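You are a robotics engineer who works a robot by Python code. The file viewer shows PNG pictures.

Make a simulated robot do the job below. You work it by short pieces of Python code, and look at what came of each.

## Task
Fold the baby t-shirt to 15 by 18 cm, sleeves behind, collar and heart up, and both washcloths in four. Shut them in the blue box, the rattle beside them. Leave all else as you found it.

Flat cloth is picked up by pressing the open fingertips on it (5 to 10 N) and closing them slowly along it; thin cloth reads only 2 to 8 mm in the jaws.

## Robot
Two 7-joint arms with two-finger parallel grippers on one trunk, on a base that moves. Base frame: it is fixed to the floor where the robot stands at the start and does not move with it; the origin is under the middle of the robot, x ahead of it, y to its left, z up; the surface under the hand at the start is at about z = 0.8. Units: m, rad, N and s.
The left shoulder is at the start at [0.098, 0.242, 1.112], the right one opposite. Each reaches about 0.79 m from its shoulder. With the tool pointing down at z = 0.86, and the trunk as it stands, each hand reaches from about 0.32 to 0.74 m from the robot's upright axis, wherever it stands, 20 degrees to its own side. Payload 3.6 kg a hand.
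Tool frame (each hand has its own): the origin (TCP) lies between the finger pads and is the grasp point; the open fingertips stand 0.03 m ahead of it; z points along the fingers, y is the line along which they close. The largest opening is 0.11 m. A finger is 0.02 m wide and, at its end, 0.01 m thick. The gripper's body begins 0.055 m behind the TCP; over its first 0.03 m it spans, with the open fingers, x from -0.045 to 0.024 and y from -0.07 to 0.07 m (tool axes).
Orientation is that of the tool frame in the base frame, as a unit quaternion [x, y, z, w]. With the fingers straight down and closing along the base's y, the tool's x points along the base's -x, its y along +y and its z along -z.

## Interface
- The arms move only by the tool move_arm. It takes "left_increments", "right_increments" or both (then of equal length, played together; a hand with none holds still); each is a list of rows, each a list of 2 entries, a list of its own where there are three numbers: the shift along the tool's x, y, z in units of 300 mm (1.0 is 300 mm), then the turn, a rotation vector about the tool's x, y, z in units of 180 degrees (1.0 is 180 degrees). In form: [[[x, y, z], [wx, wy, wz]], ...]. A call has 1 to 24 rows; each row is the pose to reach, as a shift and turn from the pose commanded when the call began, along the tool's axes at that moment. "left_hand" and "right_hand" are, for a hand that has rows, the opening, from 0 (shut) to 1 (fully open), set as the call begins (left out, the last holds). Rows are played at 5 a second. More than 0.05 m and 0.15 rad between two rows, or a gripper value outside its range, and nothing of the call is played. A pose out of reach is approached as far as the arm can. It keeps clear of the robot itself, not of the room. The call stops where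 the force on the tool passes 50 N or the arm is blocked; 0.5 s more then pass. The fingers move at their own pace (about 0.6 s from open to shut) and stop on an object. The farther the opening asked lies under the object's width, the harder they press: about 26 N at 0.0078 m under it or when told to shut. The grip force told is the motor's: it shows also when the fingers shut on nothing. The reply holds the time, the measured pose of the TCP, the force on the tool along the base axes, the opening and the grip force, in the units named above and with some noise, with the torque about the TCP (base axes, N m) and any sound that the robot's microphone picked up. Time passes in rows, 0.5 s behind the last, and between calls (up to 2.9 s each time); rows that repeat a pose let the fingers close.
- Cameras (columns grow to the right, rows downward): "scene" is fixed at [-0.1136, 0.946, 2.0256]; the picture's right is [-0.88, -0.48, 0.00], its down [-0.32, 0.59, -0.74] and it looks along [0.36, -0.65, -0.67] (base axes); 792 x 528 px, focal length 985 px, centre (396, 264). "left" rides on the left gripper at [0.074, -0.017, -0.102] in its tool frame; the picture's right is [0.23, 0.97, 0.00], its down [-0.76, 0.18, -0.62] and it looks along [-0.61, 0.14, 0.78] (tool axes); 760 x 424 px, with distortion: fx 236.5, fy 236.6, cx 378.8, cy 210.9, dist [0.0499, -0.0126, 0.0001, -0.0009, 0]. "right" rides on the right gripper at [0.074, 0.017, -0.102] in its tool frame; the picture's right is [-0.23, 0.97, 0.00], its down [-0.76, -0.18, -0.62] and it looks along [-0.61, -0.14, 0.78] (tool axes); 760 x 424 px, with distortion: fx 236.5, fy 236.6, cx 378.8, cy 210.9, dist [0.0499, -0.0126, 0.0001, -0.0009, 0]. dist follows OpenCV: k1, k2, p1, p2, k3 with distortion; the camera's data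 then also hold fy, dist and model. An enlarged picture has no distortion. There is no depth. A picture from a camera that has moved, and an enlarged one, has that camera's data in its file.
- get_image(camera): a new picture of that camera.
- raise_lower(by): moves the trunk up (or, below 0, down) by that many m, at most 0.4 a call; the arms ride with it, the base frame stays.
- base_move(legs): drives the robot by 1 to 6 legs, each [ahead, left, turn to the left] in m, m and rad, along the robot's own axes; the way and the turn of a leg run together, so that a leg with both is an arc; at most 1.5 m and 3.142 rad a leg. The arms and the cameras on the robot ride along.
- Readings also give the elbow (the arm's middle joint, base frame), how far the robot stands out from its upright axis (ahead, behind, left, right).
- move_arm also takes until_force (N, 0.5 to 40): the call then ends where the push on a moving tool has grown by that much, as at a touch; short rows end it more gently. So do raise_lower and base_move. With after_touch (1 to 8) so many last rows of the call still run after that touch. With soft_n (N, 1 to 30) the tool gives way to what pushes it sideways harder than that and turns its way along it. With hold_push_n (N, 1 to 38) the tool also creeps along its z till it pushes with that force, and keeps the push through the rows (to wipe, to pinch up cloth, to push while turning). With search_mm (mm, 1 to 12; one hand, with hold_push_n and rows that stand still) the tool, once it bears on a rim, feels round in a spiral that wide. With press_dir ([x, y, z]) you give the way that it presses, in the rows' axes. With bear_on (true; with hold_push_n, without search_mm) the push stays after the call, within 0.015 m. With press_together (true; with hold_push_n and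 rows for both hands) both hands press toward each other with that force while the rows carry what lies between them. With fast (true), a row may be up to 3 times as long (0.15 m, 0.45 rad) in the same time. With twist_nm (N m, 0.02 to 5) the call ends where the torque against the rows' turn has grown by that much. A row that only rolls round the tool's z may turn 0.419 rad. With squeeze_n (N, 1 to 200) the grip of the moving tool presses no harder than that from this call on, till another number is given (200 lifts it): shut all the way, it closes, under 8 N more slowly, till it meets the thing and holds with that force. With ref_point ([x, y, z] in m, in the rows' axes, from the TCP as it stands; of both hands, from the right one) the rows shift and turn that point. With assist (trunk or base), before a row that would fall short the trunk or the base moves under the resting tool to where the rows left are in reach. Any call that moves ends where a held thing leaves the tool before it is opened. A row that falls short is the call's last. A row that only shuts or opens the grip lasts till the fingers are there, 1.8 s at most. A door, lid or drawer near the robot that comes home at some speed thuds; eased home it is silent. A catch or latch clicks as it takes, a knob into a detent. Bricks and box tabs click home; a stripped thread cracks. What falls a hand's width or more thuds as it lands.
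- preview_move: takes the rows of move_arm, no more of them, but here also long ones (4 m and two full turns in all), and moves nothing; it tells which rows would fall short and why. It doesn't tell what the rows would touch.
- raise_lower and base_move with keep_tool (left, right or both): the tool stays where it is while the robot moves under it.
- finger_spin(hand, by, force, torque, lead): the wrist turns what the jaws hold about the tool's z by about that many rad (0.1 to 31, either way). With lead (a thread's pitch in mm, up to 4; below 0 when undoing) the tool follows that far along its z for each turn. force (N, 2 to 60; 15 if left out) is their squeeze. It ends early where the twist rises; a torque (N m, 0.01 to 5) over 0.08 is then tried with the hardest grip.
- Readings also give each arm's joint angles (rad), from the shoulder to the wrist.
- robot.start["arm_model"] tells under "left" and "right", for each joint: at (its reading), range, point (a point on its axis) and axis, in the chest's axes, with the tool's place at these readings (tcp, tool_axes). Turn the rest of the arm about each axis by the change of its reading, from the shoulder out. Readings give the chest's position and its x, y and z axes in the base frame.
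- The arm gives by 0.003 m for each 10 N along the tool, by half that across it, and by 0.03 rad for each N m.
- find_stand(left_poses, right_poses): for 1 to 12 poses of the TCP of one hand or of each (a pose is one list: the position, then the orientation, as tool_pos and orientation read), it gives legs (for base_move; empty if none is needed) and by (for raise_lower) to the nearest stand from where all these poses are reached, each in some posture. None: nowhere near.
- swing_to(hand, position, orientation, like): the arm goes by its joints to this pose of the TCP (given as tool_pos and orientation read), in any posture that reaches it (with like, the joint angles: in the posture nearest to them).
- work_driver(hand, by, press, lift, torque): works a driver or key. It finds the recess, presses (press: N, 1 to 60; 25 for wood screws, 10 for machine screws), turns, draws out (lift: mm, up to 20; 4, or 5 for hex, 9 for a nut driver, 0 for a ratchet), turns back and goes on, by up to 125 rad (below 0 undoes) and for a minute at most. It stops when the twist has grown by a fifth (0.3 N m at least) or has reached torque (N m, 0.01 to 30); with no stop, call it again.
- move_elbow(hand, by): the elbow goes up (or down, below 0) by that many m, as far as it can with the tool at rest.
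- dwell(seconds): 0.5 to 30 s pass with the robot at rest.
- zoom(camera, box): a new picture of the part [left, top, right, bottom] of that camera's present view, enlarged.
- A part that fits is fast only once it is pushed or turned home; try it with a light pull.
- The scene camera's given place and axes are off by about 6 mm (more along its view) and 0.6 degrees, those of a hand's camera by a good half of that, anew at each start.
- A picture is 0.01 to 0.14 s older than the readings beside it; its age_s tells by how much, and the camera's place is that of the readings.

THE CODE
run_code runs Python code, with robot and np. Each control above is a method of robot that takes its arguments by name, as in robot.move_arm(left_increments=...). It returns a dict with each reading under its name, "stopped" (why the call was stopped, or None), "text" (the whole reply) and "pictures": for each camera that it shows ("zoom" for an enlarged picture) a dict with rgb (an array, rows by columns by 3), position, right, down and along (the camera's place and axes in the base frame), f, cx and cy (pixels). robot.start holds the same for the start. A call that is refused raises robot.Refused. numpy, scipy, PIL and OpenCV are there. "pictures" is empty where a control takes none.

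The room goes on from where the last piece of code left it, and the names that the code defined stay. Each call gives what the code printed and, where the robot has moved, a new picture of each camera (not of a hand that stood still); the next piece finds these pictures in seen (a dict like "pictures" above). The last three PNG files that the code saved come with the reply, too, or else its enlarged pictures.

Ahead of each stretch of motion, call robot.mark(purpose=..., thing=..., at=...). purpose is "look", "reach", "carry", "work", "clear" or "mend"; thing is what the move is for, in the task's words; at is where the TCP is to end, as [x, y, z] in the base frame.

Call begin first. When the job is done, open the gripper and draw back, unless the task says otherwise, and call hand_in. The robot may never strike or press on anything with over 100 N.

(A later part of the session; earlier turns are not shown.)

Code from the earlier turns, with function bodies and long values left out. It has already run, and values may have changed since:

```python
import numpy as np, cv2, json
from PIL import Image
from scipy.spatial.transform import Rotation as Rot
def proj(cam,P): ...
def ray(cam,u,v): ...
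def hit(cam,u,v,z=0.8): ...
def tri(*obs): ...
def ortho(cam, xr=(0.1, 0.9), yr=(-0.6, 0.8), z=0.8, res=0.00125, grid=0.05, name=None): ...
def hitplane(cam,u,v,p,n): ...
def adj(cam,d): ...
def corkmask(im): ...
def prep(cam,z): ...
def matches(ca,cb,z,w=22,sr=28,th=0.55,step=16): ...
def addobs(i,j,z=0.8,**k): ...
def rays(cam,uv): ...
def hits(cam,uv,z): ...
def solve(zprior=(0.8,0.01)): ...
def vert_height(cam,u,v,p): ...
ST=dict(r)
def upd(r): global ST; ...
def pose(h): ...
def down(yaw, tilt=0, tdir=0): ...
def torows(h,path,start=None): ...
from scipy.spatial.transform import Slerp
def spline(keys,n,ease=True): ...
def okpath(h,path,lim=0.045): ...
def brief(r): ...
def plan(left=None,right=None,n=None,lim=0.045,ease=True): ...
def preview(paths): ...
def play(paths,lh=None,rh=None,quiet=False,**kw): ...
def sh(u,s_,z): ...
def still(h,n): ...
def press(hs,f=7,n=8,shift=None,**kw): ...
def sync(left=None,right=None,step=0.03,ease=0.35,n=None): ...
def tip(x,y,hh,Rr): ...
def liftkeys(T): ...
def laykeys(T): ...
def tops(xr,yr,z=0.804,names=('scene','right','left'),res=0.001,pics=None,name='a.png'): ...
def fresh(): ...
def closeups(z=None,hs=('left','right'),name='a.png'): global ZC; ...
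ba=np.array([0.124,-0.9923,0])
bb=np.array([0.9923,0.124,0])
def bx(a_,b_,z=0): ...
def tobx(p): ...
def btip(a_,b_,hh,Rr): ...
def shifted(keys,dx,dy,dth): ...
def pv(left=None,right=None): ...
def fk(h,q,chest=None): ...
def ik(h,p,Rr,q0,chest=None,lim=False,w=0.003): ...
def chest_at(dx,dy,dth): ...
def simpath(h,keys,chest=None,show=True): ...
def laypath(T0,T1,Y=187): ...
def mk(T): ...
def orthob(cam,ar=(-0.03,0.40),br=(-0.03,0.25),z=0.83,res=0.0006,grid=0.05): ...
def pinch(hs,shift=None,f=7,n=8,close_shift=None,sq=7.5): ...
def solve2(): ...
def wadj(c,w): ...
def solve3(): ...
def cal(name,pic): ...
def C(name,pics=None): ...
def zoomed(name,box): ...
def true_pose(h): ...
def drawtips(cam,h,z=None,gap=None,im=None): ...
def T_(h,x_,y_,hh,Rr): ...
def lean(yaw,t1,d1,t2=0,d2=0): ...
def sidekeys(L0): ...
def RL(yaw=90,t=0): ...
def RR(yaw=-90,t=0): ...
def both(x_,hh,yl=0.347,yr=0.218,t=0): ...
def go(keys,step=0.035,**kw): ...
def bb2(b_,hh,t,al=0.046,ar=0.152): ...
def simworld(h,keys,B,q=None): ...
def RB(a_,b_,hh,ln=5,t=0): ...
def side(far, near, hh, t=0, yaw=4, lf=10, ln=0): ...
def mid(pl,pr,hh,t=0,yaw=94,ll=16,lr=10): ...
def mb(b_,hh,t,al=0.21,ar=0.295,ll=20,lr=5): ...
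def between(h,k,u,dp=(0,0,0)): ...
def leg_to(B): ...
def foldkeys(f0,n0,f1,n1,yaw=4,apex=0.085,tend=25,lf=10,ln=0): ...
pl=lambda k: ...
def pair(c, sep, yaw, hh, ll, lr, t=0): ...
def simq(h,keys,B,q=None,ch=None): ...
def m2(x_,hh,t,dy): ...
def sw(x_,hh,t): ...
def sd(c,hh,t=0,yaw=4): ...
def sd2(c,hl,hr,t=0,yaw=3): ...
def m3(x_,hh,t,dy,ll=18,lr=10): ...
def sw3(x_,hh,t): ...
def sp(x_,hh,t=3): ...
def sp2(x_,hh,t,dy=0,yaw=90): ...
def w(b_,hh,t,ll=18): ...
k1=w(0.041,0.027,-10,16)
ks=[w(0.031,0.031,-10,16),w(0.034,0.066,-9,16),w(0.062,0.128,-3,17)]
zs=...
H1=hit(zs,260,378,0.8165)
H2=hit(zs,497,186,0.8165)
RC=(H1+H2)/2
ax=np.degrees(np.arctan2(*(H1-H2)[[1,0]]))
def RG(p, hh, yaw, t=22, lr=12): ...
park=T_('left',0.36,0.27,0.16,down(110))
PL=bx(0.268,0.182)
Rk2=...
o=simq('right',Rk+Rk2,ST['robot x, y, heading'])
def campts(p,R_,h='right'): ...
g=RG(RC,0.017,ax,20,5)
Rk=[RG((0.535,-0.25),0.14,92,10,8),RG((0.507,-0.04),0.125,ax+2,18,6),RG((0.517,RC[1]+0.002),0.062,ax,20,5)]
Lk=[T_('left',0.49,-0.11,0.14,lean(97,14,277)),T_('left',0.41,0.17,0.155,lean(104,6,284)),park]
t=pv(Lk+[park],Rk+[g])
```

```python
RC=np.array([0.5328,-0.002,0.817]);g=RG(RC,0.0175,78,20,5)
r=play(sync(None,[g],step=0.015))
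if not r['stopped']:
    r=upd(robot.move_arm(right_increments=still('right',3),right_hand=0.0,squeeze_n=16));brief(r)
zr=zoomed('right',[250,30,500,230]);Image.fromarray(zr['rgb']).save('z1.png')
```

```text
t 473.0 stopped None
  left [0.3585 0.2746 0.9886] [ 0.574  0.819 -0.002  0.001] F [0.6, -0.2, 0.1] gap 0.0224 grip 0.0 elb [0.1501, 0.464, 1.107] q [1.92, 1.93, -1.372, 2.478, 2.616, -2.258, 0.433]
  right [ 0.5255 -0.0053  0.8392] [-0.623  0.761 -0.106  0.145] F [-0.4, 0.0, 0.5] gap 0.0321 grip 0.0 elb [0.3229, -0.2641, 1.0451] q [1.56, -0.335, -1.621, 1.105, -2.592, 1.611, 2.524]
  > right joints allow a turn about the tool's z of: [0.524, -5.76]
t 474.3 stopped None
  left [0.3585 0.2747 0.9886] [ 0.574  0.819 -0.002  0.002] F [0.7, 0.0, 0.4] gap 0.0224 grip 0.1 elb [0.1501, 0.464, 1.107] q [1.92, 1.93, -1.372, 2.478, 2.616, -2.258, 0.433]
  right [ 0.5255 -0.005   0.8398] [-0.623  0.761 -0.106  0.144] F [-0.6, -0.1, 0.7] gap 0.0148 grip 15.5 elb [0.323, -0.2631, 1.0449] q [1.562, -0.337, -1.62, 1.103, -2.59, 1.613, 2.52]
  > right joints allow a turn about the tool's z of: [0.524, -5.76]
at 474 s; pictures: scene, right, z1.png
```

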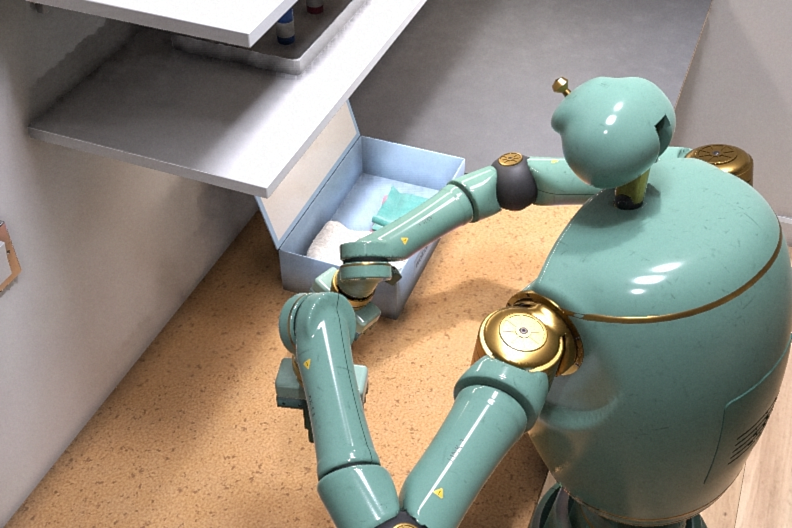

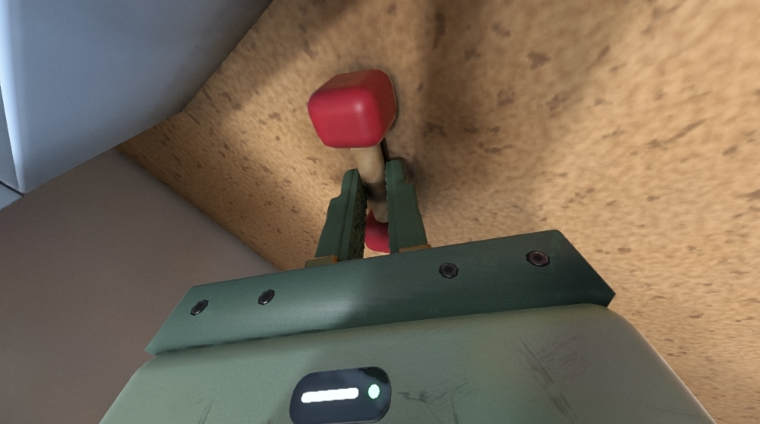

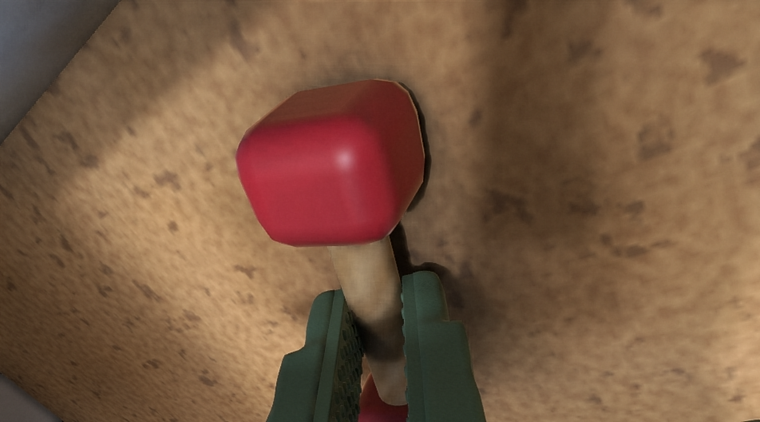

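```python
PL=bx(0.256,0.178);g=RG(PL,0.0195,97,20,5)
print(np.round([tobx(q) for q in campts(*g)],3))
Rk=[RG(RC,0.06,78,20,5),RG((0.545,-0.02),0.125,80,20,5),RG(bx(0.04,0.115),0.14,88,20,5),RG(bx(0.19,0.16),0.125,95,20,5),RG(bx(0.252,0.176),0.085,97,20,5),RG(PL,0.036,97,20,5)]
t=pv(None,Rk+[g]);print(t)
o=simq('right',Rk+[g],ST['robot x, y, heading']);print([round(a[2][0],3) for a in o])
if t.startswith('every') and max(a[2][0] for a in o)<0.372:
    robot.mark(purpose='carry',thing='rattle into the blue box',at=list(map(float,g[0])))
    r=play(sync(None,Rk,step=0.03))
    P=fresh();z=zoomed('scene',[300,130,500,310]);Image.fromarray(z['rgb']).save('z.png')
```

```text
[[0.362 0.144 0.915]
 [0.381 0.134 0.933]
 [0.331 0.141 0.946]
 [0.35  0.131 0.964]
 [0.352 0.104 0.901]
 [0.371 0.093 0.919]
 [0.321 0.101 0.932]
 [0.34  0.09  0.95 ]]
every row is in reach
[np.float64(0.139), np.float64(0.156), np.float64(0.256), np.float64(0.306), np.float64(0.303), np.float64(0.293), np.float64(0.289)]
t 477.6 stopped None
  left [0.3585 0.2746 0.9887] [ 0.574  0.819 -0.002  0.002] F [0.1, 0.3, 0.0] gap 0.0224 grip 0.0 elb [0.1501, 0.464, 1.107] q [1.92, 1.93, -1.372, 2.478, 2.616, -2.258, 0.433]
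  right [ 0.5809 -0.1762  0.9619] [ 0.701 -0.689  0.094 -0.154] F [-0.3, -0.2, 0.5] gap 0.0148 grip 15.6 elb [0.321, -0.4061, 1.1131] q [1.787, 0.117, -1.47, 1.323, -2.334, 1.662, 2.0]
  > right joints allow a turn about the tool's z of: [1.222, -5.061]
t 480.6 stopped None
  left [0.359  0.2751 0.989 ] [ 0.574  0.819 -0.002  0.001] F [0.3, 0.4, 0.1] gap 0.0224 grip 0.0 elb [0.1501, 0.464, 1.107] q [1.92, 1.93, -1.37, 2.475, 2.616, -2.26, 0.431]
  right [ 0.6556 -0.3488  0.8578] [ 0.741 -0.648  0.081 -0.158] F [-0.4, 0.2, 0.1] gap 0.0148 grip 15.5 elb [0.3101, -0.426, 1.0581] q [1.606, 0.188, -1.421, 0.75, -2.129, 1.37, 1.325]
  > right joints allow a turn about the tool's z of: [1.745, -4.363]
at 481 s; pictures: scene, right, z.png
```

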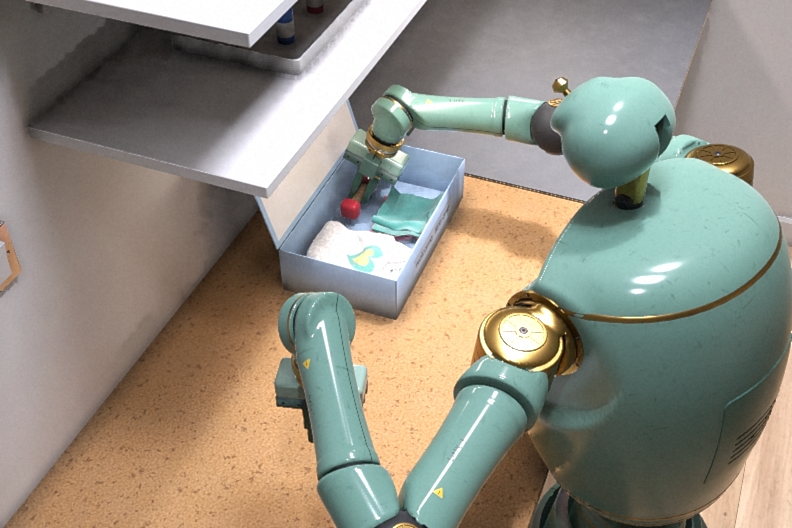

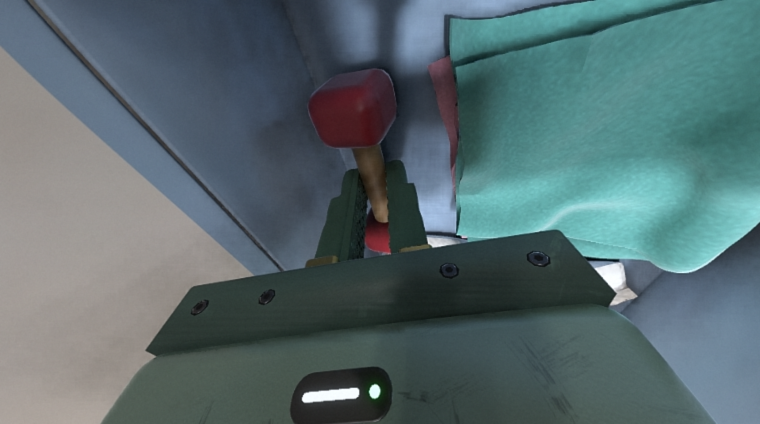

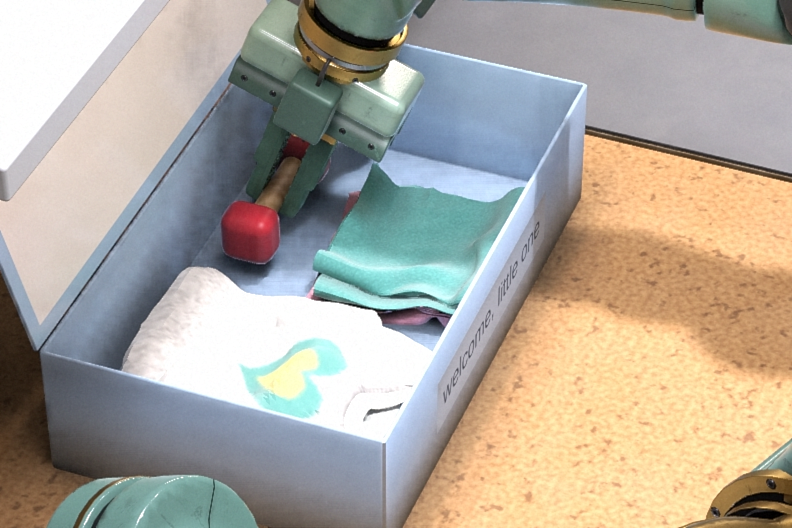

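```python
g=RG(PL,0.0165,97,20,5)
r=play(sync(None,[g],step=0.006,ease=0),until_force=2.5)
print(r['text'][-400:])
p,R_=pose('right')
robot.mark(purpose='clear',thing='rattle',at=list(map(float,RG(bx(0.24,0.135),0.14,97,20,5)[0])))
r=upd(robot.move_arm(right_increments=still('right',2),right_hand=0.027/0.11));brief(r)
up=(p-R_.apply([0,0,0.045]),R_)
r=play(sync(None,[up,RG(bx(0.235,0.135),0.135,97,22,3)],step=0.028))
P=fresh();z=zoomed('scene',[260,90,480,320]);Image.fromarray(z['rgb']).save('z.png')
```

```text
t 482.0 stopped stopped in row 4 (right hand): the force on the tool changed by as much as was asked; the commanded pose now lies on the row's line, as far along as the tool got
  left [0.3586 0.2749 0.9892] [ 0.574  0.819 -0.002  0.001] F [0.3, 0.2, 0.3] gap 0.0224 grip 0.0 elb [0.1501, 0.464, 1.107] q [1.92, 1.93, -1.37, 2.475, 2.616, -2.26, 0.431]
  right [ 0.6567 -0.3481  0.8451] [ 0.741 -0.648  0.081 -0.158] F [-0.3, 0.1, 0.1] gap 0.0148 grip 15.1 elb [0.3111, -0.4211, 1.052] q [1.587, 0.169, -1.419, 0.712, -2.126, 1.344, 1.314]
  > right joints allow a turn about the tool's z of: [1.745, -4.363]
  > stopped in row 4 (right hand): the force on the tool changed by as much as was asked; the commanded pose now lies on the row's line, as far along as the tool got
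: [-0.229, 0.534]
robot x, y, heading: [-0.0093, -0.0555, -0.266]
stands out: [0.76, 0.33, 0.61, 0.33]
chest position: [0.0675, -0.0775, 1.1156]
chest axes: [[0.9405, -0.2597, -0.219], [0.2661, 0.9639, -0.0002], [0.2112, -0.0581, 0.9757]]
stopped in row 4 (right hand): the force on the tool changed by as much as was asked; the commanded pose now lies on the row's line, as far along as the tool got
t 482.6 stopped None
  left [0.3587 0.2749 0.9891] [ 0.574  0.819 -0.002  0.001] F [0.2, 0.2, 0.2] gap 0.0224 grip 0.1 elb [0.1501, 0.464, 1.107] q [1.92, 1.93, -1.37, 2.475, 2.616, -2.26, 0.431]
  right [ 0.6568 -0.3486  0.8448] [ 0.741 -0.648  0.08  -0.158] F [-0.1, -0.2, 0.4] gap 0.0269 grip 0.0 elb [0.3111, -0.42, 1.0521] q [1.587, 0.169, -1.419, 0.709, -2.126, 1.344, 1.311]
  > right joints allow a turn about the tool's z of: [1.745, -4.363]
t 484.1 stopped None
  left [0.3585 0.275  0.9891] [ 0.574  0.819 -0.002  0.001] F [0.3, 0.3, 0.3] gap 0.0224 grip 0.2 elb [0.151, 0.464, 1.1071] q [1.92, 1.93, -1.37, 2.475, 2.616, -2.26, 0.431]
  right [ 0.6093 -0.3318  0.9573] [ 0.74  -0.645  0.109 -0.158] F [-0.6, -0.1, 0.4] gap 0.0269 grip 0.0 elb [0.2849, -0.4849, 1.1081] q [1.766, 0.394, -1.454, 1.257, -2.211, 1.55, 1.58]
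  > right joints allow a turn about the tool's z of: [1.745, -4.712]
at 484 s; pictures: scene, right, z.png
```

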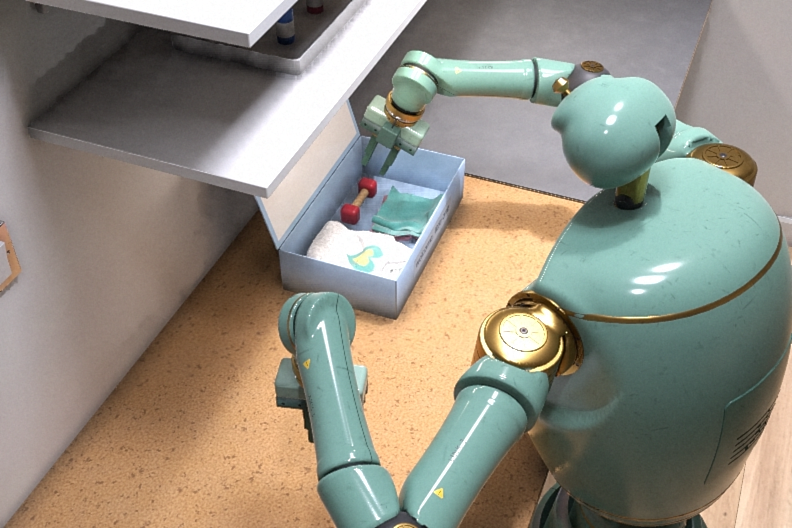

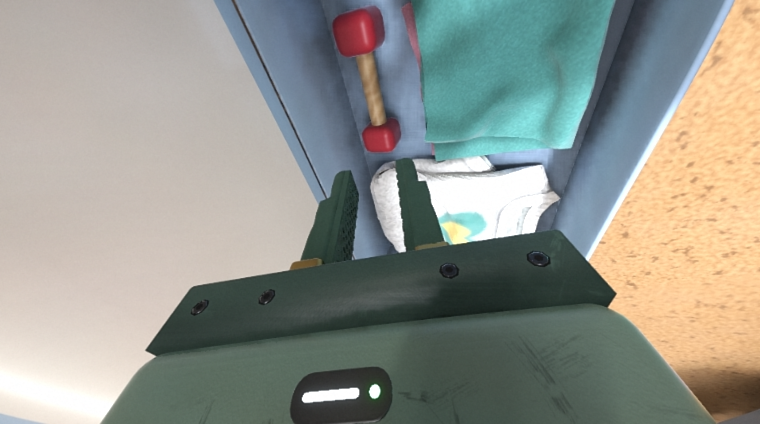

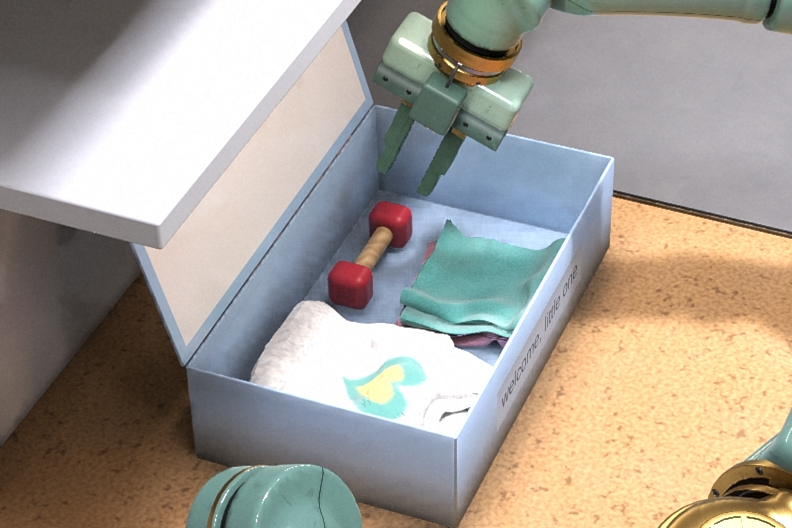

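```python
HB,HZ=0.221,0.893;AT=0.183
def tabp(ang,r=0.236,a_=None):
    t=np.radians(ang);return bx(AT if a_ is None else a_,HB-r*np.cos(t),HZ+r*np.sin(t))
def LP(p,pitch,back=0.0,deep=0.007):
    R_=down(7.1,90-pitch,7.1);q=np.array(p)+R_.apply([0,0,deep-back])
    return T_('right',q[0],q[1],q[2]-0.8,R_)
def handtop(k):
    p,R_=k;pts=list(campts(p,R_))+[p+R_.apply([i,j,kz]) for i in(-0.045,0.024) for j in(-0.07,0.07) for kz in(-0.055,-0.10)]
    pts+=[p+R_.apply([0,0,-0.19])+0.06*np.array([np.cos(a)*0.992,np.cos(a)*0.124,np.sin(a)]) for a in np.linspace(0,np.pi,7)]
    B_=np.array([tobx(q) for q in pts])
    d=np.hypot(np.maximum(0.03-B_[:,1],0),np.maximum(1.285-B_[:,2],0));return d.min()
ARC=[(106,14),(95,14),(80,18),(65,24),(50,31),(35,38),(20,44),(8,48),(0,50)]
keys=[LP(tabp(106),14,0.06)]+[LP(tabp(a),p_) for a,p_ in ARC]
print('shelf clr',[round(handtop(k),3) for k in keys])
x0,y0,th=ST['robot x, y, heading']
for B in [(-0.05,0.06,-0.05),(-0.05,0.04,-0.1),(-0.04,0.02,-0.1),(-0.06,0.03,0.0)]:
    d=(B[0]-x0,B[1]-y0,B[2]-th)
    o=simq('right',keys,B)
    print(B,[round(a[2][0],3) for a in o],'j4',round(o[1][0][3],2),round(o[-1][0][3],2),np.round(o[-1][0],2),pv(None,shifted(keys,*d))[:150])
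```

```text
shelf clr [np.float64(0.011), np.float64(0.026), np.float64(0.018), np.float64(0.014), np.float64(0.023), np.float64(0.051), np.float64(0.096), np.float64(0.148), np.float64(0.193), np.float64(0.225)]
(-0.05, 0.06, -0.05) [np.float64(0.28), np.float64(0.242), np.float64(0.273), np.float64(0.301), np.float64(0.318), np.float64(0.329), np.float64(0.334), np.float64(0.336), np.float64(0.336), np.float64(0.336)] j4 1.16 2.21 [ 1.91  1.38 -1.91  2.21 -2.49  1.02  0.63] every row is in reach
(-0.05, 0.04, -0.1) [np.float64(0.289), np.float64(0.246), np.float64(0.28), np.float64(0.311), np.float64(0.331), np.float64(0.344), np.float64(0.351), np.float64(0.354), np.float64(0.355), np.float64(0.353)] j4 1.1 2.19 [ 1.92  1.23 -1.92  2.19 -2.54  1.05  0.72] every row is in reach
(-0.04, 0.02, -0.1) [np.float64(0.309), np.float64(0.269), np.float64(0.301), np.float64(0.33), np.float64(0.35), np.float64(0.362), np.float64(0.37), np.float64(0.374), np.float64(0.374), np.float64(0.373)] j4 1.18 2.25 [ 1.93  1.2  -1.93  2.25 -2.6   1.1   0.79] every row is in reach
(-0.06, 0.03, 0.0) [np.float64(0.3), np.float64(0.261), np.float64(0.292), np.float64(0.321), np.float64(0.339), np.float64(0.351), np.float64(0.357), np.float64(0.36), np.float64(0.36), np.float64(0.359)] j4 1.2 2.25 [ 1.92  1.37 -1.92  2.25 -2.57  1.08  0.72] every row is in reach
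at 484 s; pictures: scene
```

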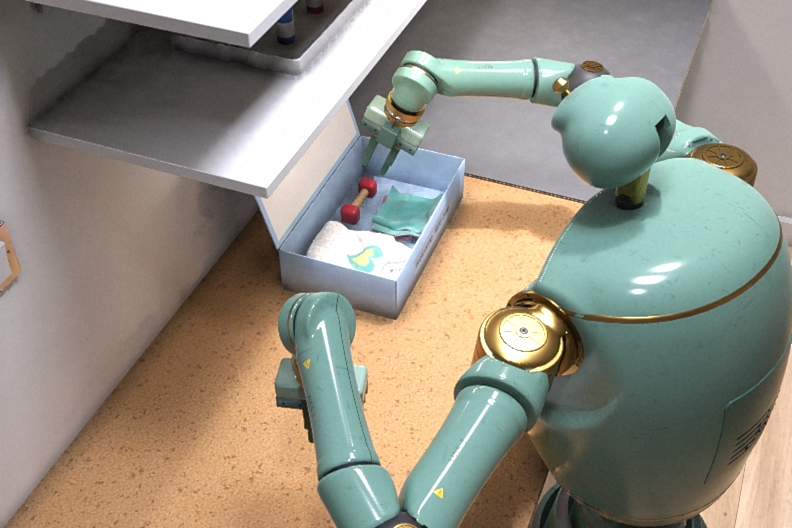

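```python
ARC=[(106,5),(95,5),(80,8),(65,14),(50,24),(35,35),(20,43),(8,48),(0,50)]
keys=[LP(tabp(106),5,0.065)]+[LP(tabp(a),p_) for a,p_ in ARC]
print('shelf clr',[round(handtop(k),3) for k in keys])
BL=(-0.05,0.06,-0.05)
robot.mark(purpose='reach',thing='lid of the blue box, its tab',at=list(map(float,keys[1][0])))
r=upd(robot.base_move(legs=[leg_to(BL)]));brief(r);print(ST['robot x, y, heading'])
p0,R0=pose('right');p1,R1=keys[0];S=Slerp([0,1],Rot.concatenate([R0,R1]))
path=[(p0+(p1-p0)*np.array([0.25,0.4,0.33]),S(0.4)),(p0+(p1-p0)*np.array([0.55,0.8,0.72]),S(0.8)),keys[0]]
paths=sync(None,path,step=0.035)
print(len(paths['right']),'shelf',min(handtop(k) for k in paths['right']),'max b',max(tobx(k[0]+k[1].apply([0,0,0.03]))[1] for k in paths['right']))
print([np.round(tobx(k[0]+k[1].apply([0,0,0.03])),3) for k in path])
o=simq('right',path+keys[1:],ST['robot x, y, heading'])
for a in o: print(np.round(a[0],2),np.round(a[2],3))
print(pv(None,path+keys[1:]))
```

```text
shelf clr [np.float64(0.037), np.float64(0.043), np.float64(0.035), np.float64(0.031), np.float64(0.04), np.float64(0.066), np.float64(0.101), np.float64(0.15), np.float64(0.193), np.float64(0.225)]
t 486.1 stopped None
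  left [0.2381 0.4633 0.9891] [ 0.48   0.877 -0.002  0.001] F [0.0, 0.2, 0.2] gap 0.0224 grip 0.1 elb [-0.0071, 0.6019, 1.1069] q [1.92, 1.93, -1.37, 2.475, 2.616, -2.26, 0.431]
  right [ 0.616  -0.0738  0.9567] [ 0.807 -0.559  0.09  -0.169] F [-0.1, 0.0, 0.6] gap 0.0269 grip 0.1 elb [0.3331, -0.294, 1.108] q [1.766, 0.393, -1.454, 1.253, -2.21, 1.55, 1.576]
[-0.0448, 0.0582, -0.045]
17 shelf 0.0374644186548736 max b 0.22870045444853665
[array([0.067, 0.19 , 0.992]), array([0.147, 0.206, 1.071]), array([0.186, 0.229, 1.125])]
[ 1.89  0.63 -1.61  1.59 -2.56  1.38  1.43] [ 0.227 -0.186  1.138]
[ 1.91  0.88 -1.66  1.74 -2.91  0.97  1.26] [ 0.281 -0.246  1.136]
[ 1.9   0.94 -1.63  1.58 -2.97  0.56  1.19] [ 0.29  -0.26   1.133]
[ 1.89  0.73 -1.65  1.23 -2.87  0.39  1.19] [ 0.25  -0.208  1.133]
[ 1.91  0.88 -1.64  1.48 -2.93  0.52  1.18] [ 0.28  -0.244  1.136]
[ 1.99  1.05 -1.69  1.76 -2.88  0.65  1.12] [ 0.307 -0.293  1.143]
[ 2.07  1.2  -1.75  1.98 -2.76  0.76  0.98] [ 0.324 -0.339  1.145]
[ 2.15  1.32 -1.81  2.13 -2.55  0.9   0.77] [ 0.332 -0.374  1.142]
[ 2.18  1.38 -1.85  2.21 -2.42  1.03  0.61] [ 0.335 -0.394  1.136]
[ 2.13  1.42 -1.91  2.25 -2.41  1.08  0.57] [ 0.336 -0.404  1.127]
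[ 2.06  1.41 -1.96  2.24 -2.44  1.05  0.59] [ 0.336 -0.4    1.121]
[ 2.    1.38 -2.    2.21 -2.49  1.01  0.64] [ 0.335 -0.392  1.117]
right hand would fall short: row 11, 12, 13, 14, 15 (row 11: joint 5 at its end (1 is at the shoulder); short by 0.015 m and 0.087 rad; another posture of the arm reaches the last pose; with assist the robot looks for a place from
at 486 s; pictures: scene, right, left
```

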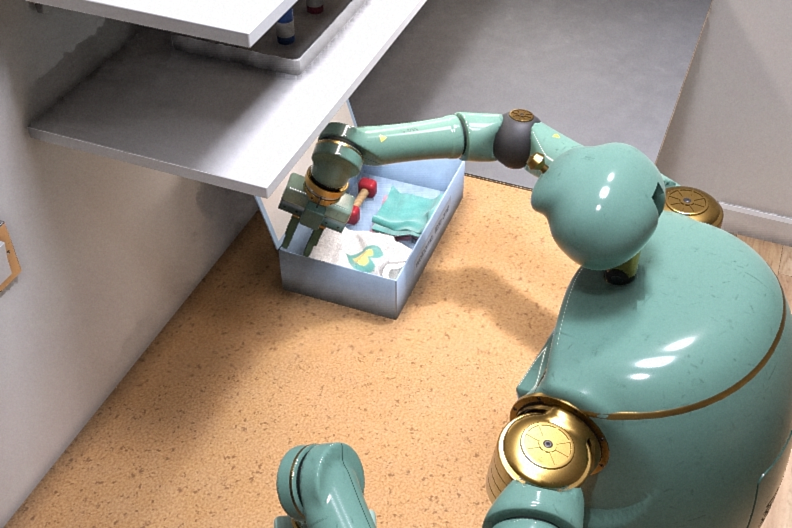

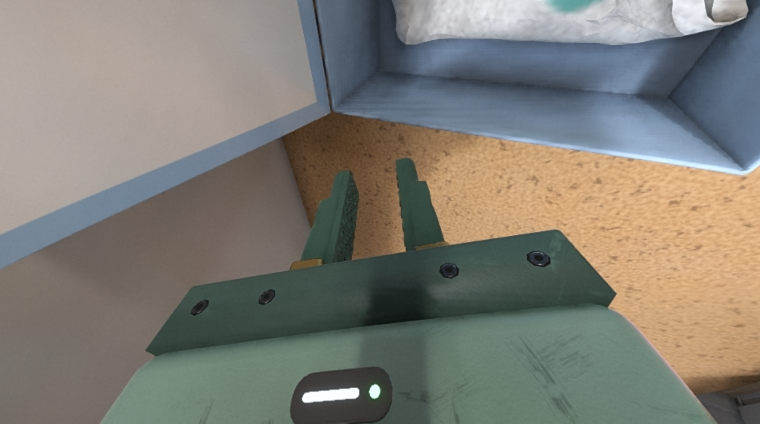

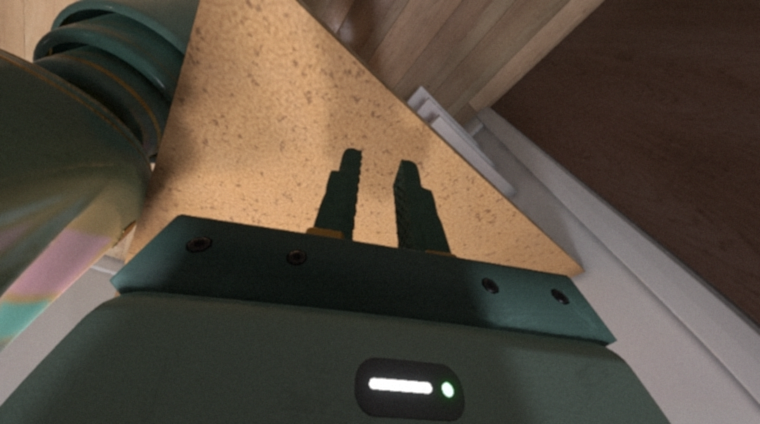

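```python
for pp in(8,10,12):
    ARC=[(106,pp),(95,pp),(80,pp+2),(65,pp+7),(50,27),(35,36),(20,43),(8,48),(0,50)]
    keys=[LP(tabp(106),pp+1,0.06)]+[LP(tabp(a),p_) for a,p_ in ARC]
    p1,R1=keys[0];S=Slerp([0,1],Rot.concatenate([R0,R1]))
    path=[(p0+(p1-p0)*np.array([0.25,0.45,0.33]),S(0.38)),(p0+(p1-p0)*np.array([0.6,0.85,0.75]),S(0.76)),keys[0]]
    print(pp,[round(handtop(k),3) for k in keys[:6]],pv(None,path+keys[1:2])[:110],'|',pv(None,path+keys[1:])[:110])
```

```text
8 [np.float64(0.026), np.float64(0.037), np.float64(0.029), np.float64(0.028), np.float64(0.037), np.float64(0.059)] every row is in reach | every row is in reach
10 [np.float64(0.02), np.float64(0.033), np.float64(0.025), np.float64(0.024), np.float64(0.034), np.float64(0.059)] every row is in reach | every row is in reach
12 [np.float64(0.014), np.float64(0.029), np.float64(0.021), np.float64(0.02), np.float64(0.031), np.float64(0.059)] every row is in reach | every row is in reach
at 486 s; pictures: scene
```

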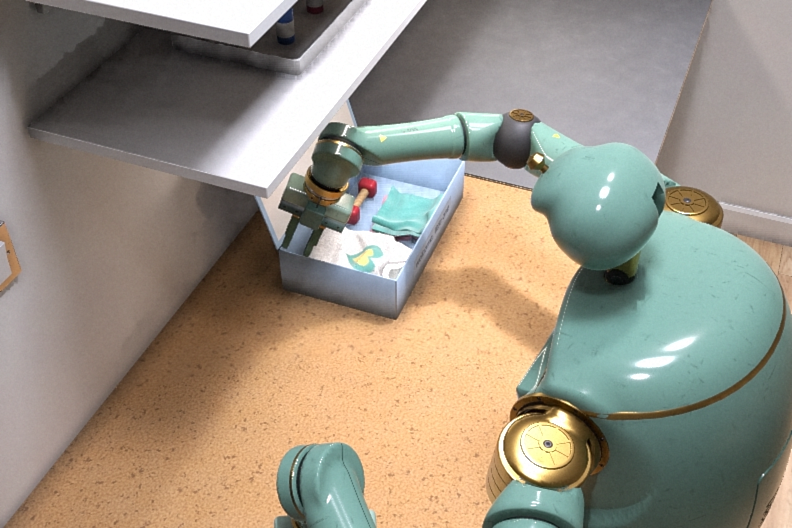

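```python
pp=8
k0=LP(tabp(106)-[0,0,0.012],pp+1,0.07);p1,R1=k0;S=Slerp([0,1],Rot.concatenate([R0,R1]))
path=[(p0+(p1-p0)*np.array([0.25,0.45,0.33]),S(0.38)),(p0+(p1-p0)*np.array([0.6,0.85,0.75]),S(0.76)),k0]
paths=sync(None,path,step=0.035);t=pv(None,path);print(t,min(handtop(k) for k in paths['right']))
if t.startswith('every'):
    r=play(paths,rh=0.065)
    print(tobx(ST['right_elbow']))
    P=fresh();LV1=zoomed('right',[280,60,480,200]);Image.fromarray(LV1['rgb']).save('z1.png');LF1=C('right',P)
```

```text
every row is in reach 0.036057776654297546
t 489.8 stopped None
  left [0.2379 0.4635 0.9892] [ 0.48   0.877 -0.002  0.001] F [0.4, 0.4, 0.3] gap 0.0224 grip 0.0 elb [-0.0071, 0.6019, 1.1069] q [1.92, 1.929, -1.375, 2.475, 2.611, -2.257, 0.429]
  right [ 0.6708 -0.2709  1.1225] [ 0.759  0.049  0.648 -0.039] F [-1.1, 0.9, 1.5] gap 0.065 grip 0.3 elb [0.23, -0.432, 1.134] q [1.901, 0.948, -1.6, 1.593, -2.793, 0.6, 1.0]
  > right joints allow a turn about the tool's z of: [2.967, -4.189]
[ 0.2911 -0.2634  1.134 ]
at 490 s; pictures: scene, right, z1.png
```

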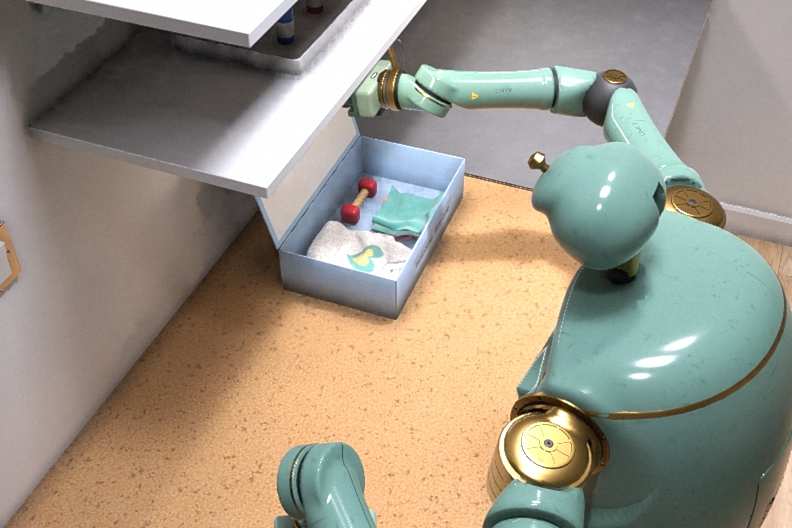

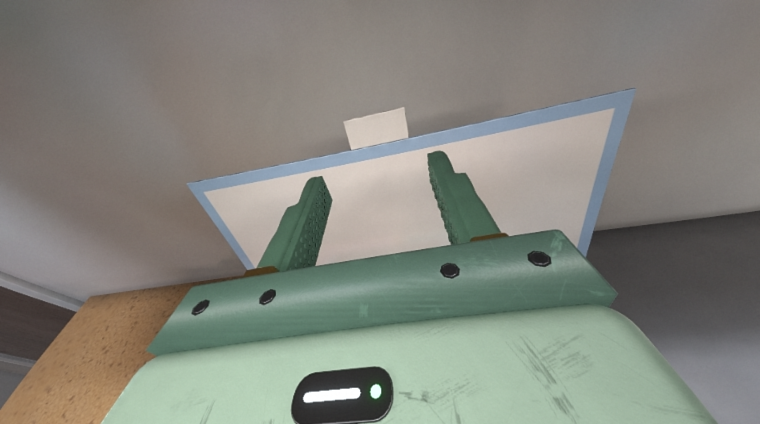

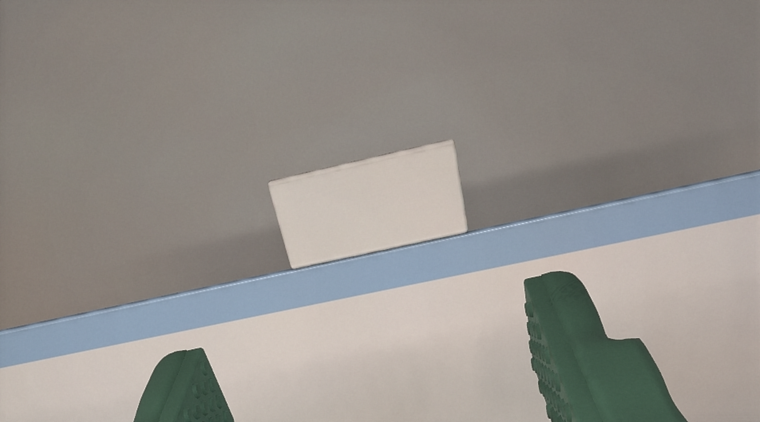

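```python
def raybx(c,u,v):
    o=tobx(c['position']);d=ray(c,u,v);return o,np.array([d@ba,d@bb,d[2]])
for (u,v),a_ in[((186.5,183),0.0),((636,88.5),0.368)]:
    o,d=raybx(LF1,u,v);q=o+d*(a_-o[0])/d[0];print('corner',np.round(q,4),'r',np.hypot(q[1]-HB,q[2]-HZ),'ang',np.degrees(np.arctan2(q[2]-HZ,HB-q[1])))
for ang in(104,105,106,107):
    n=np.array([0,np.sin(np.radians(ang)),np.cos(np.radians(ang))]);out=[]
    for c,(u,v) in[(LF1,(186.5,183)),(LF1,(636,88.5)),(LV1,(269,183)),(LV1,(453,141)),(LV1,(292,269)),(LV1,(467,232))]:
        o,d=raybx(c,u,v);s=((np.array([0,HB,HZ])-o)@n)/(d@n);q=o+s*d;out.append((round(q[0],4),round(np.hypot(q[1]-HB,q[2]-HZ),4)))
    print(ang,[(float(a),float(b)) for a,b in out])
zs=zoomed('scene',[250,180,330,260]);Image.fromarray(zs['rgb']).save('z2.png')
```

```text
corner [-0.      0.2849  1.104 ] r 0.22044046126161035 ang 106.8509620106846
corner [0.368  0.2755 1.1077] r 0.2214662446020036 ang 104.24337129128244
104 [(0.0111, 0.2235), (0.3672, 0.2218), (0.1638, 0.2456), (0.2109, 0.2455), (0.1633, 0.2229), (0.2109, 0.2228)]
105 [(0.0071, 0.2223), (0.3705, 0.2206), (0.1629, 0.2449), (0.2111, 0.2448), (0.1624, 0.2217), (0.2111, 0.2216)]
106 [(0.0033, 0.2213), (0.3737, 0.2195), (0.162, 0.2442), (0.2112, 0.2441), (0.1616, 0.2207), (0.2112, 0.2206)]
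107 [(-0.0006, 0.2203), (0.377, 0.2185), (0.1611, 0.2436), (0.2114, 0.2435), (0.1608, 0.2197), (0.2114, 0.2196)]
at 490 s; pictures: z2.png
```

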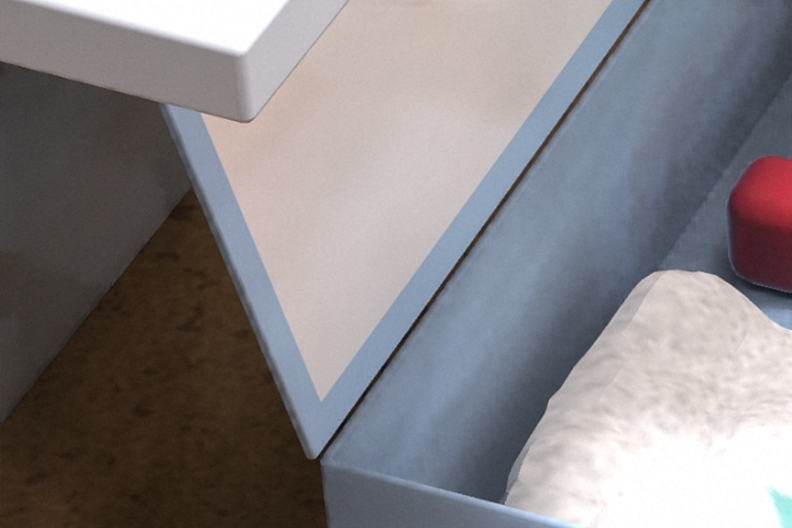

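```python
AT=0.1865;RT=0.2385
g=LP(tabp(105.8,RT),8,0.0,0.008);pre=LP(tabp(105.8,RT),8,0.03,0.008)
t=pv(None,[pre,g]);print(t,handtop(pre),handtop(g))
if t.startswith('every'):
    r=play(sync(None,[pre,g],step=0.018))
    LV2=zoomed('right',[270,110,490,230]);Image.fromarray(LV2['rgb']).resize((1520,844),Image.LANCZOS).save('z1.png')
```

```text
every row is in reach 0.03031333295141292 0.03448852598021479
t 491.4 stopped None
  left [0.2379 0.4635 0.9893] [ 0.48   0.877 -0.002  0.001] F [0.3, 0.3, 0.2] gap 0.0224 grip 0.1 elb [-0.0071, 0.6019, 1.1069] q [1.92, 1.93, -1.368, 2.475, 2.618, -2.26, 0.431]
  right [ 0.7418 -0.2657  1.1256] [ 0.753  0.045  0.655 -0.041] F [-1.0, 1.0, 1.8] gap 0.065 grip 0.2 elb [0.2811, -0.383, 1.139] q [1.906, 0.721, -1.635, 1.203, -2.634, 0.412, 0.948]
  > right joints allow a turn about the tool's z of: [3.316, -4.538]
at 491 s; pictures: scene, right, z1.png
```

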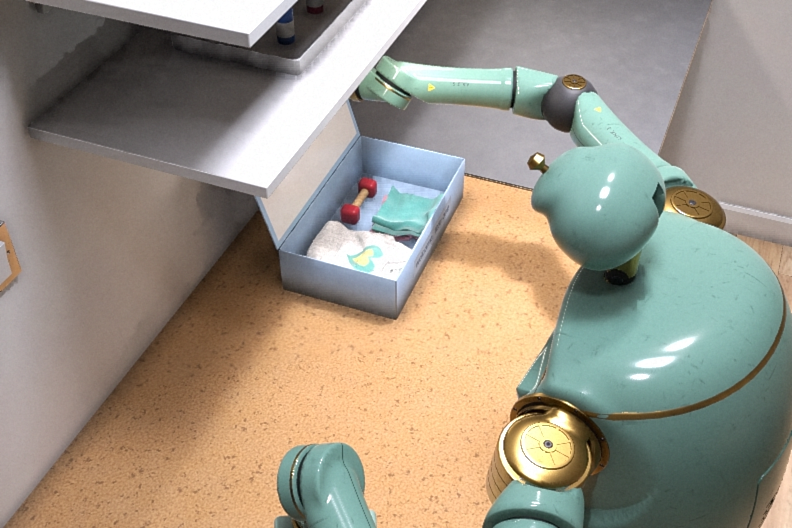

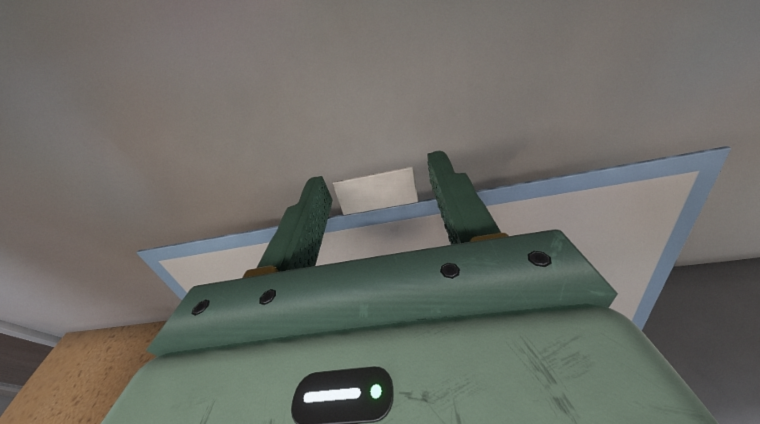

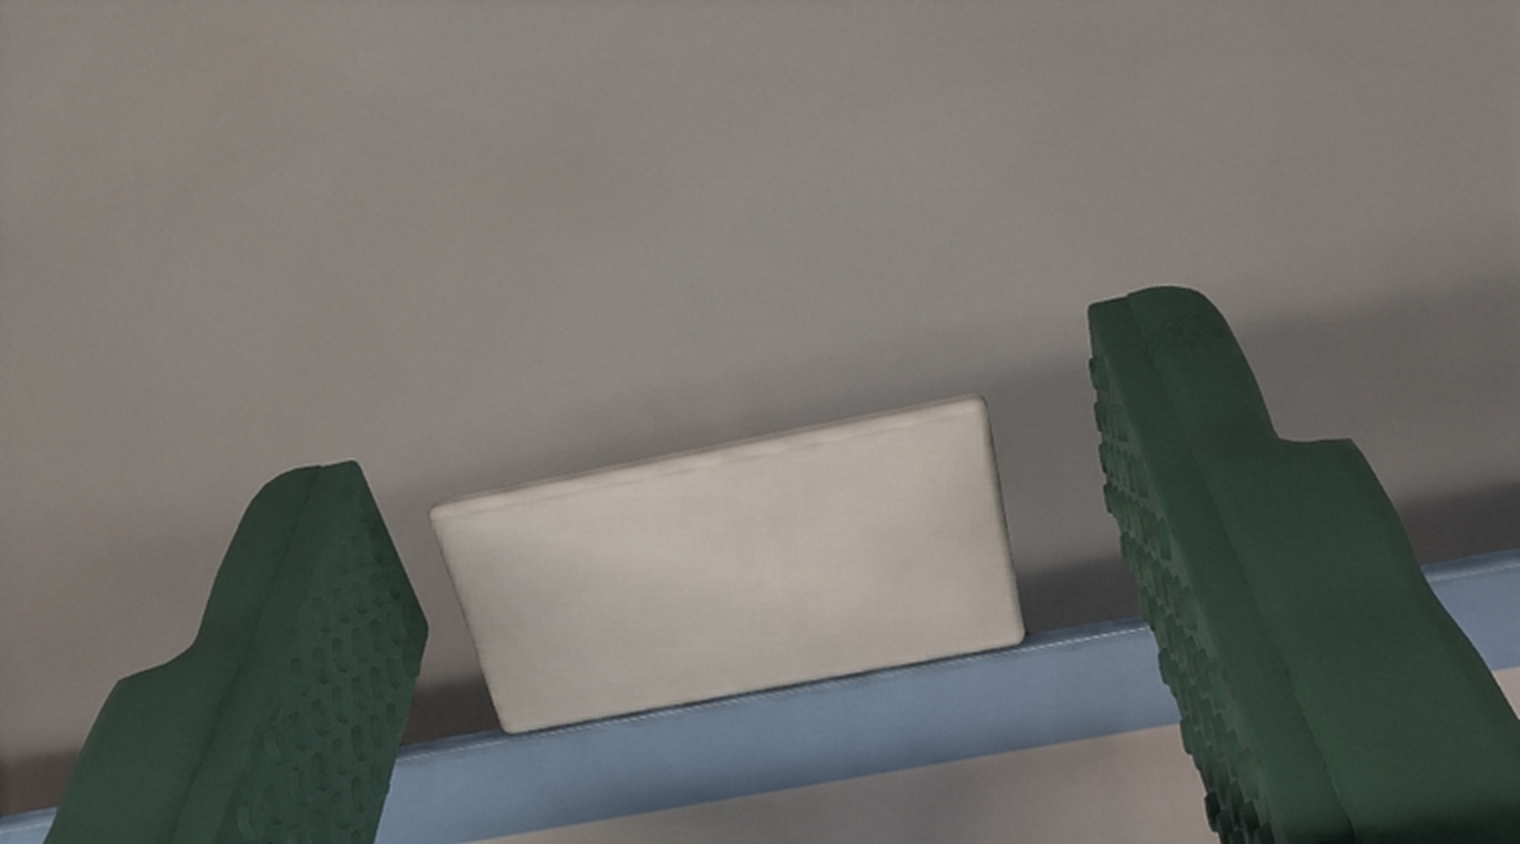

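```python
p,R_=true_pose('right')
for n,a1,a2 in[('TL',(269,183),(430,513)),('TR',(453,143),(986,400)),('BL',(292,269),(505,735)),('BR',(467,232),(1026,642))]:
    q,res=tri((LV1,*a1),(LV2,a2[0]/2,a2[1]/2));b_=tobx(q)
    print(n,np.round(b_,4),'r %.4f ang %.1f'%(np.hypot(b_[1]-HB,b_[2]-HZ),np.degrees(np.arctan2(b_[2]-HZ,HB-b_[1]))),'tool',np.round(R_.inv().apply(q-p),4),res)
gp=ST['right_finger_gap']/2
for s in(-1,1):
    for xx in(0.01,-0.01): print(s,xx,np.round(proj(LV2,p+R_.apply([xx,s*gp,0.03]))*2))
```

```text
TL [0.1618 0.289  1.1274] r 0.2441 ang 106.2 tool [ 0.005  -0.0247  0.0238] [0.0001 0.0001]
TR [0.2117 0.2914 1.1257] r 0.2431 ang 106.8 tool [0.0036 0.0251 0.0264] [0.0004 0.0004]
BL [0.1615 0.2823 1.1048] r 0.2205 ang 106.1 tool [-0.0183 -0.025   0.0202] [0. 0.]
BR [0.2116 0.2818 1.105 ] r 0.2206 ang 106.0 tool [-0.0181  0.0251  0.0196] [0.0003 0.0003]
-1 0.01 [342. 449.]
-1 -0.01 [418. 622.]
1 0.01 [1052.  299.]
1 -0.01 [1077.  494.]
at 491 s; pictures: none, as the robot has not moved
```

```python
RT=0.237;DP=0.0085
def pit(a): return float(np.interp(a,[0,8,20,35,50,65,80,95,107],[48,46,42,35,26,15,10,8,8]))
def arc(a): return LP(tabp(a,RT),pit(a),0.0,DP)
g=arc(106.7)
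r=play(sync(None,[g],n=2),quiet=True)
r=upd(robot.move_arm(right_increments=still('right',3),right_hand=0.0,squeeze_n=4.5));brief(r)
if 0.04<ST['right_finger_gap']<0.053:
    u=np.arange(1,16)/15;u=u-0.3*np.sin(2*np.pi*u)/(2*np.pi)
    path=[arc(a) for a in 106.7+(55-106.7)*u]
    print(preview({'right':path})['stopped'],min(handtop(k) for k in path))
    robot.mark(purpose='work',thing='lid of the blue box, shut it',at=list(map(float,arc(0.35)[0])))
    r=play({'right':path})
    print(tobx(ST['right_elbow']))
    LV3=zoomed('right',[270,90,490,230]);Image.fromarray(LV3['rgb']).save('z1.png')
```

```text
t 494.2 stopped None
  left [0.2381 0.4637 0.989 ] [ 0.48   0.877 -0.002  0.001] F [0.3, 0.3, 0.4] gap 0.0224 grip 0.1 elb [-0.0071, 0.6019, 1.1069] q [1.92, 1.93, -1.37, 2.475, 2.616, -2.26, 0.431]
  right [ 0.7449 -0.2653  1.1231] [ 0.755  0.045  0.653 -0.043] F [-1.1, 2.4, 1.5] gap 0.0498 grip 5.1 elb [0.2828, -0.38, 1.1381] q [1.901, 0.71, -1.635, 1.182, -2.62, 0.401, 0.941]
  > right joints allow a turn about the tool's z of: [3.316, -4.538]
15 every row is in reach
None 0.025323981153699604
t 497.5 stopped None
  left [0.238  0.4637 0.989 ] [ 0.48   0.877 -0.002  0.001] F [0.5, 0.5, 0.5] gap 0.0224 grip 0.0 elb [-0.0071, 0.6019, 1.1069] q [1.92, 1.93, -1.37, 2.475, 2.618, -2.26, 0.431]
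  right [ 0.5439 -0.2895  1.094 ] [ 0.826  0.056  0.56  -0.031] F [-0.3, 1.8, 0.3] gap 0.05 grip 6.0 elb [0.136, -0.4831, 1.138] q [2.047, 1.286, -1.684, 2.07, -2.564, 0.881, 0.742]
  > right joints allow a turn about the tool's z of: [2.443, -4.189]
[ 0.3301 -0.363   1.138 ]
at 497 s; pictures: scene, right, z1.png
```

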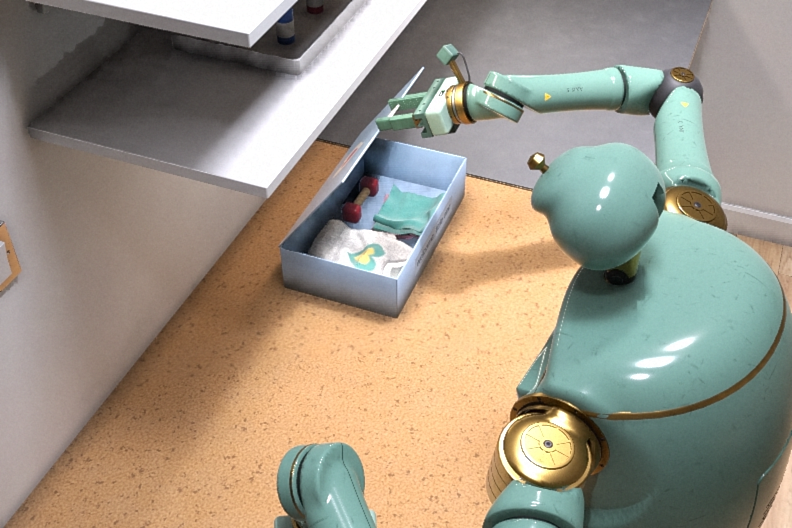

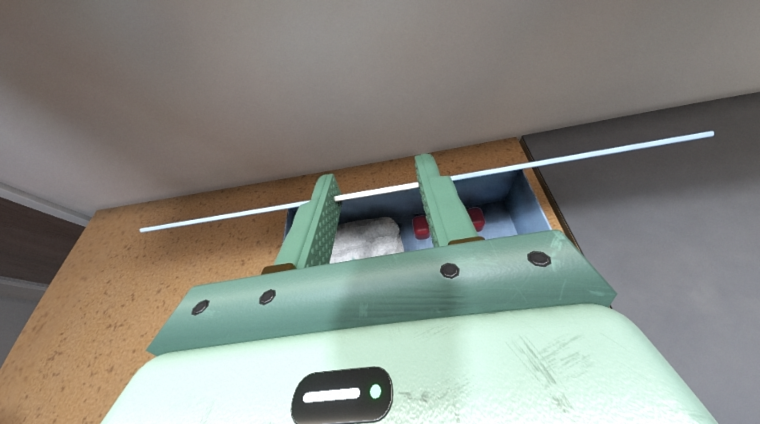

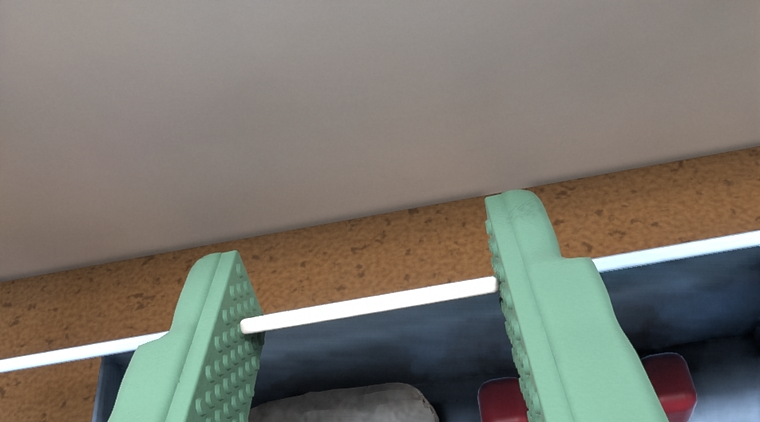

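```python
angs=[53,49.5,45,40.5,36,31.5,27,22.5,18.5,14.8,11.6,8.9,6.7,5.0,3.7,2.6,1.7,1.0,0.5,0.2]
path=[arc(a) for a in angs]
rr=preview({'right':path})
if 'every' in rr['text']:
    r=play({'right':path});print(r['text'][-300:])
    LV3=zoomed('right',[230,60,530,260]);Image.fromarray(LV3['rgb']).save('z1.png')
    zs=zoomed('scene',[260,130,500,330]);Image.fromarray(zs['rgb']).save('z2.png')
```

```text
20 every row is in reach
t 501.5 stopped None
  left [0.2378 0.4636 0.9891] [ 0.48   0.877 -0.002  0.002] F [0.2, 0.5, 0.4] gap 0.0224 grip 0.0 elb [-0.0071, 0.6019, 1.1069] q [1.92, 1.93, -1.374, 2.475, 2.615, -2.258, 0.429]
  right [ 0.4478 -0.3019  0.9145] [ 0.931  0.054  0.361 -0.022] F [1.7, -2.3, 8.4] gap 0.05 grip 4.8 elb [0.0979, -0.494, 1.11] q [1.887, 1.419, -1.883, 2.232, -2.536, 0.995, 0.656]
  > right joints allow a turn about the tool's z of: [2.443, -3.84]
out the tool's z of: [2.443, -3.84]
trunk travel left (down, up): [-0.229, 0.534]
robot x, y, heading: [-0.0448, 0.0582, -0.045]
stands out: [0.55, 0.3, 0.61, 0.61]
chest position: [0.0303, 0.0563, 1.1161]
chest axes: [[0.9748, -0.0474, -0.2182], [0.0485, 0.9988, -0.0002], [0.2179, -0.0104, 0.9759]]
at 502 s; pictures: scene, right, z1.png, z2.png
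```

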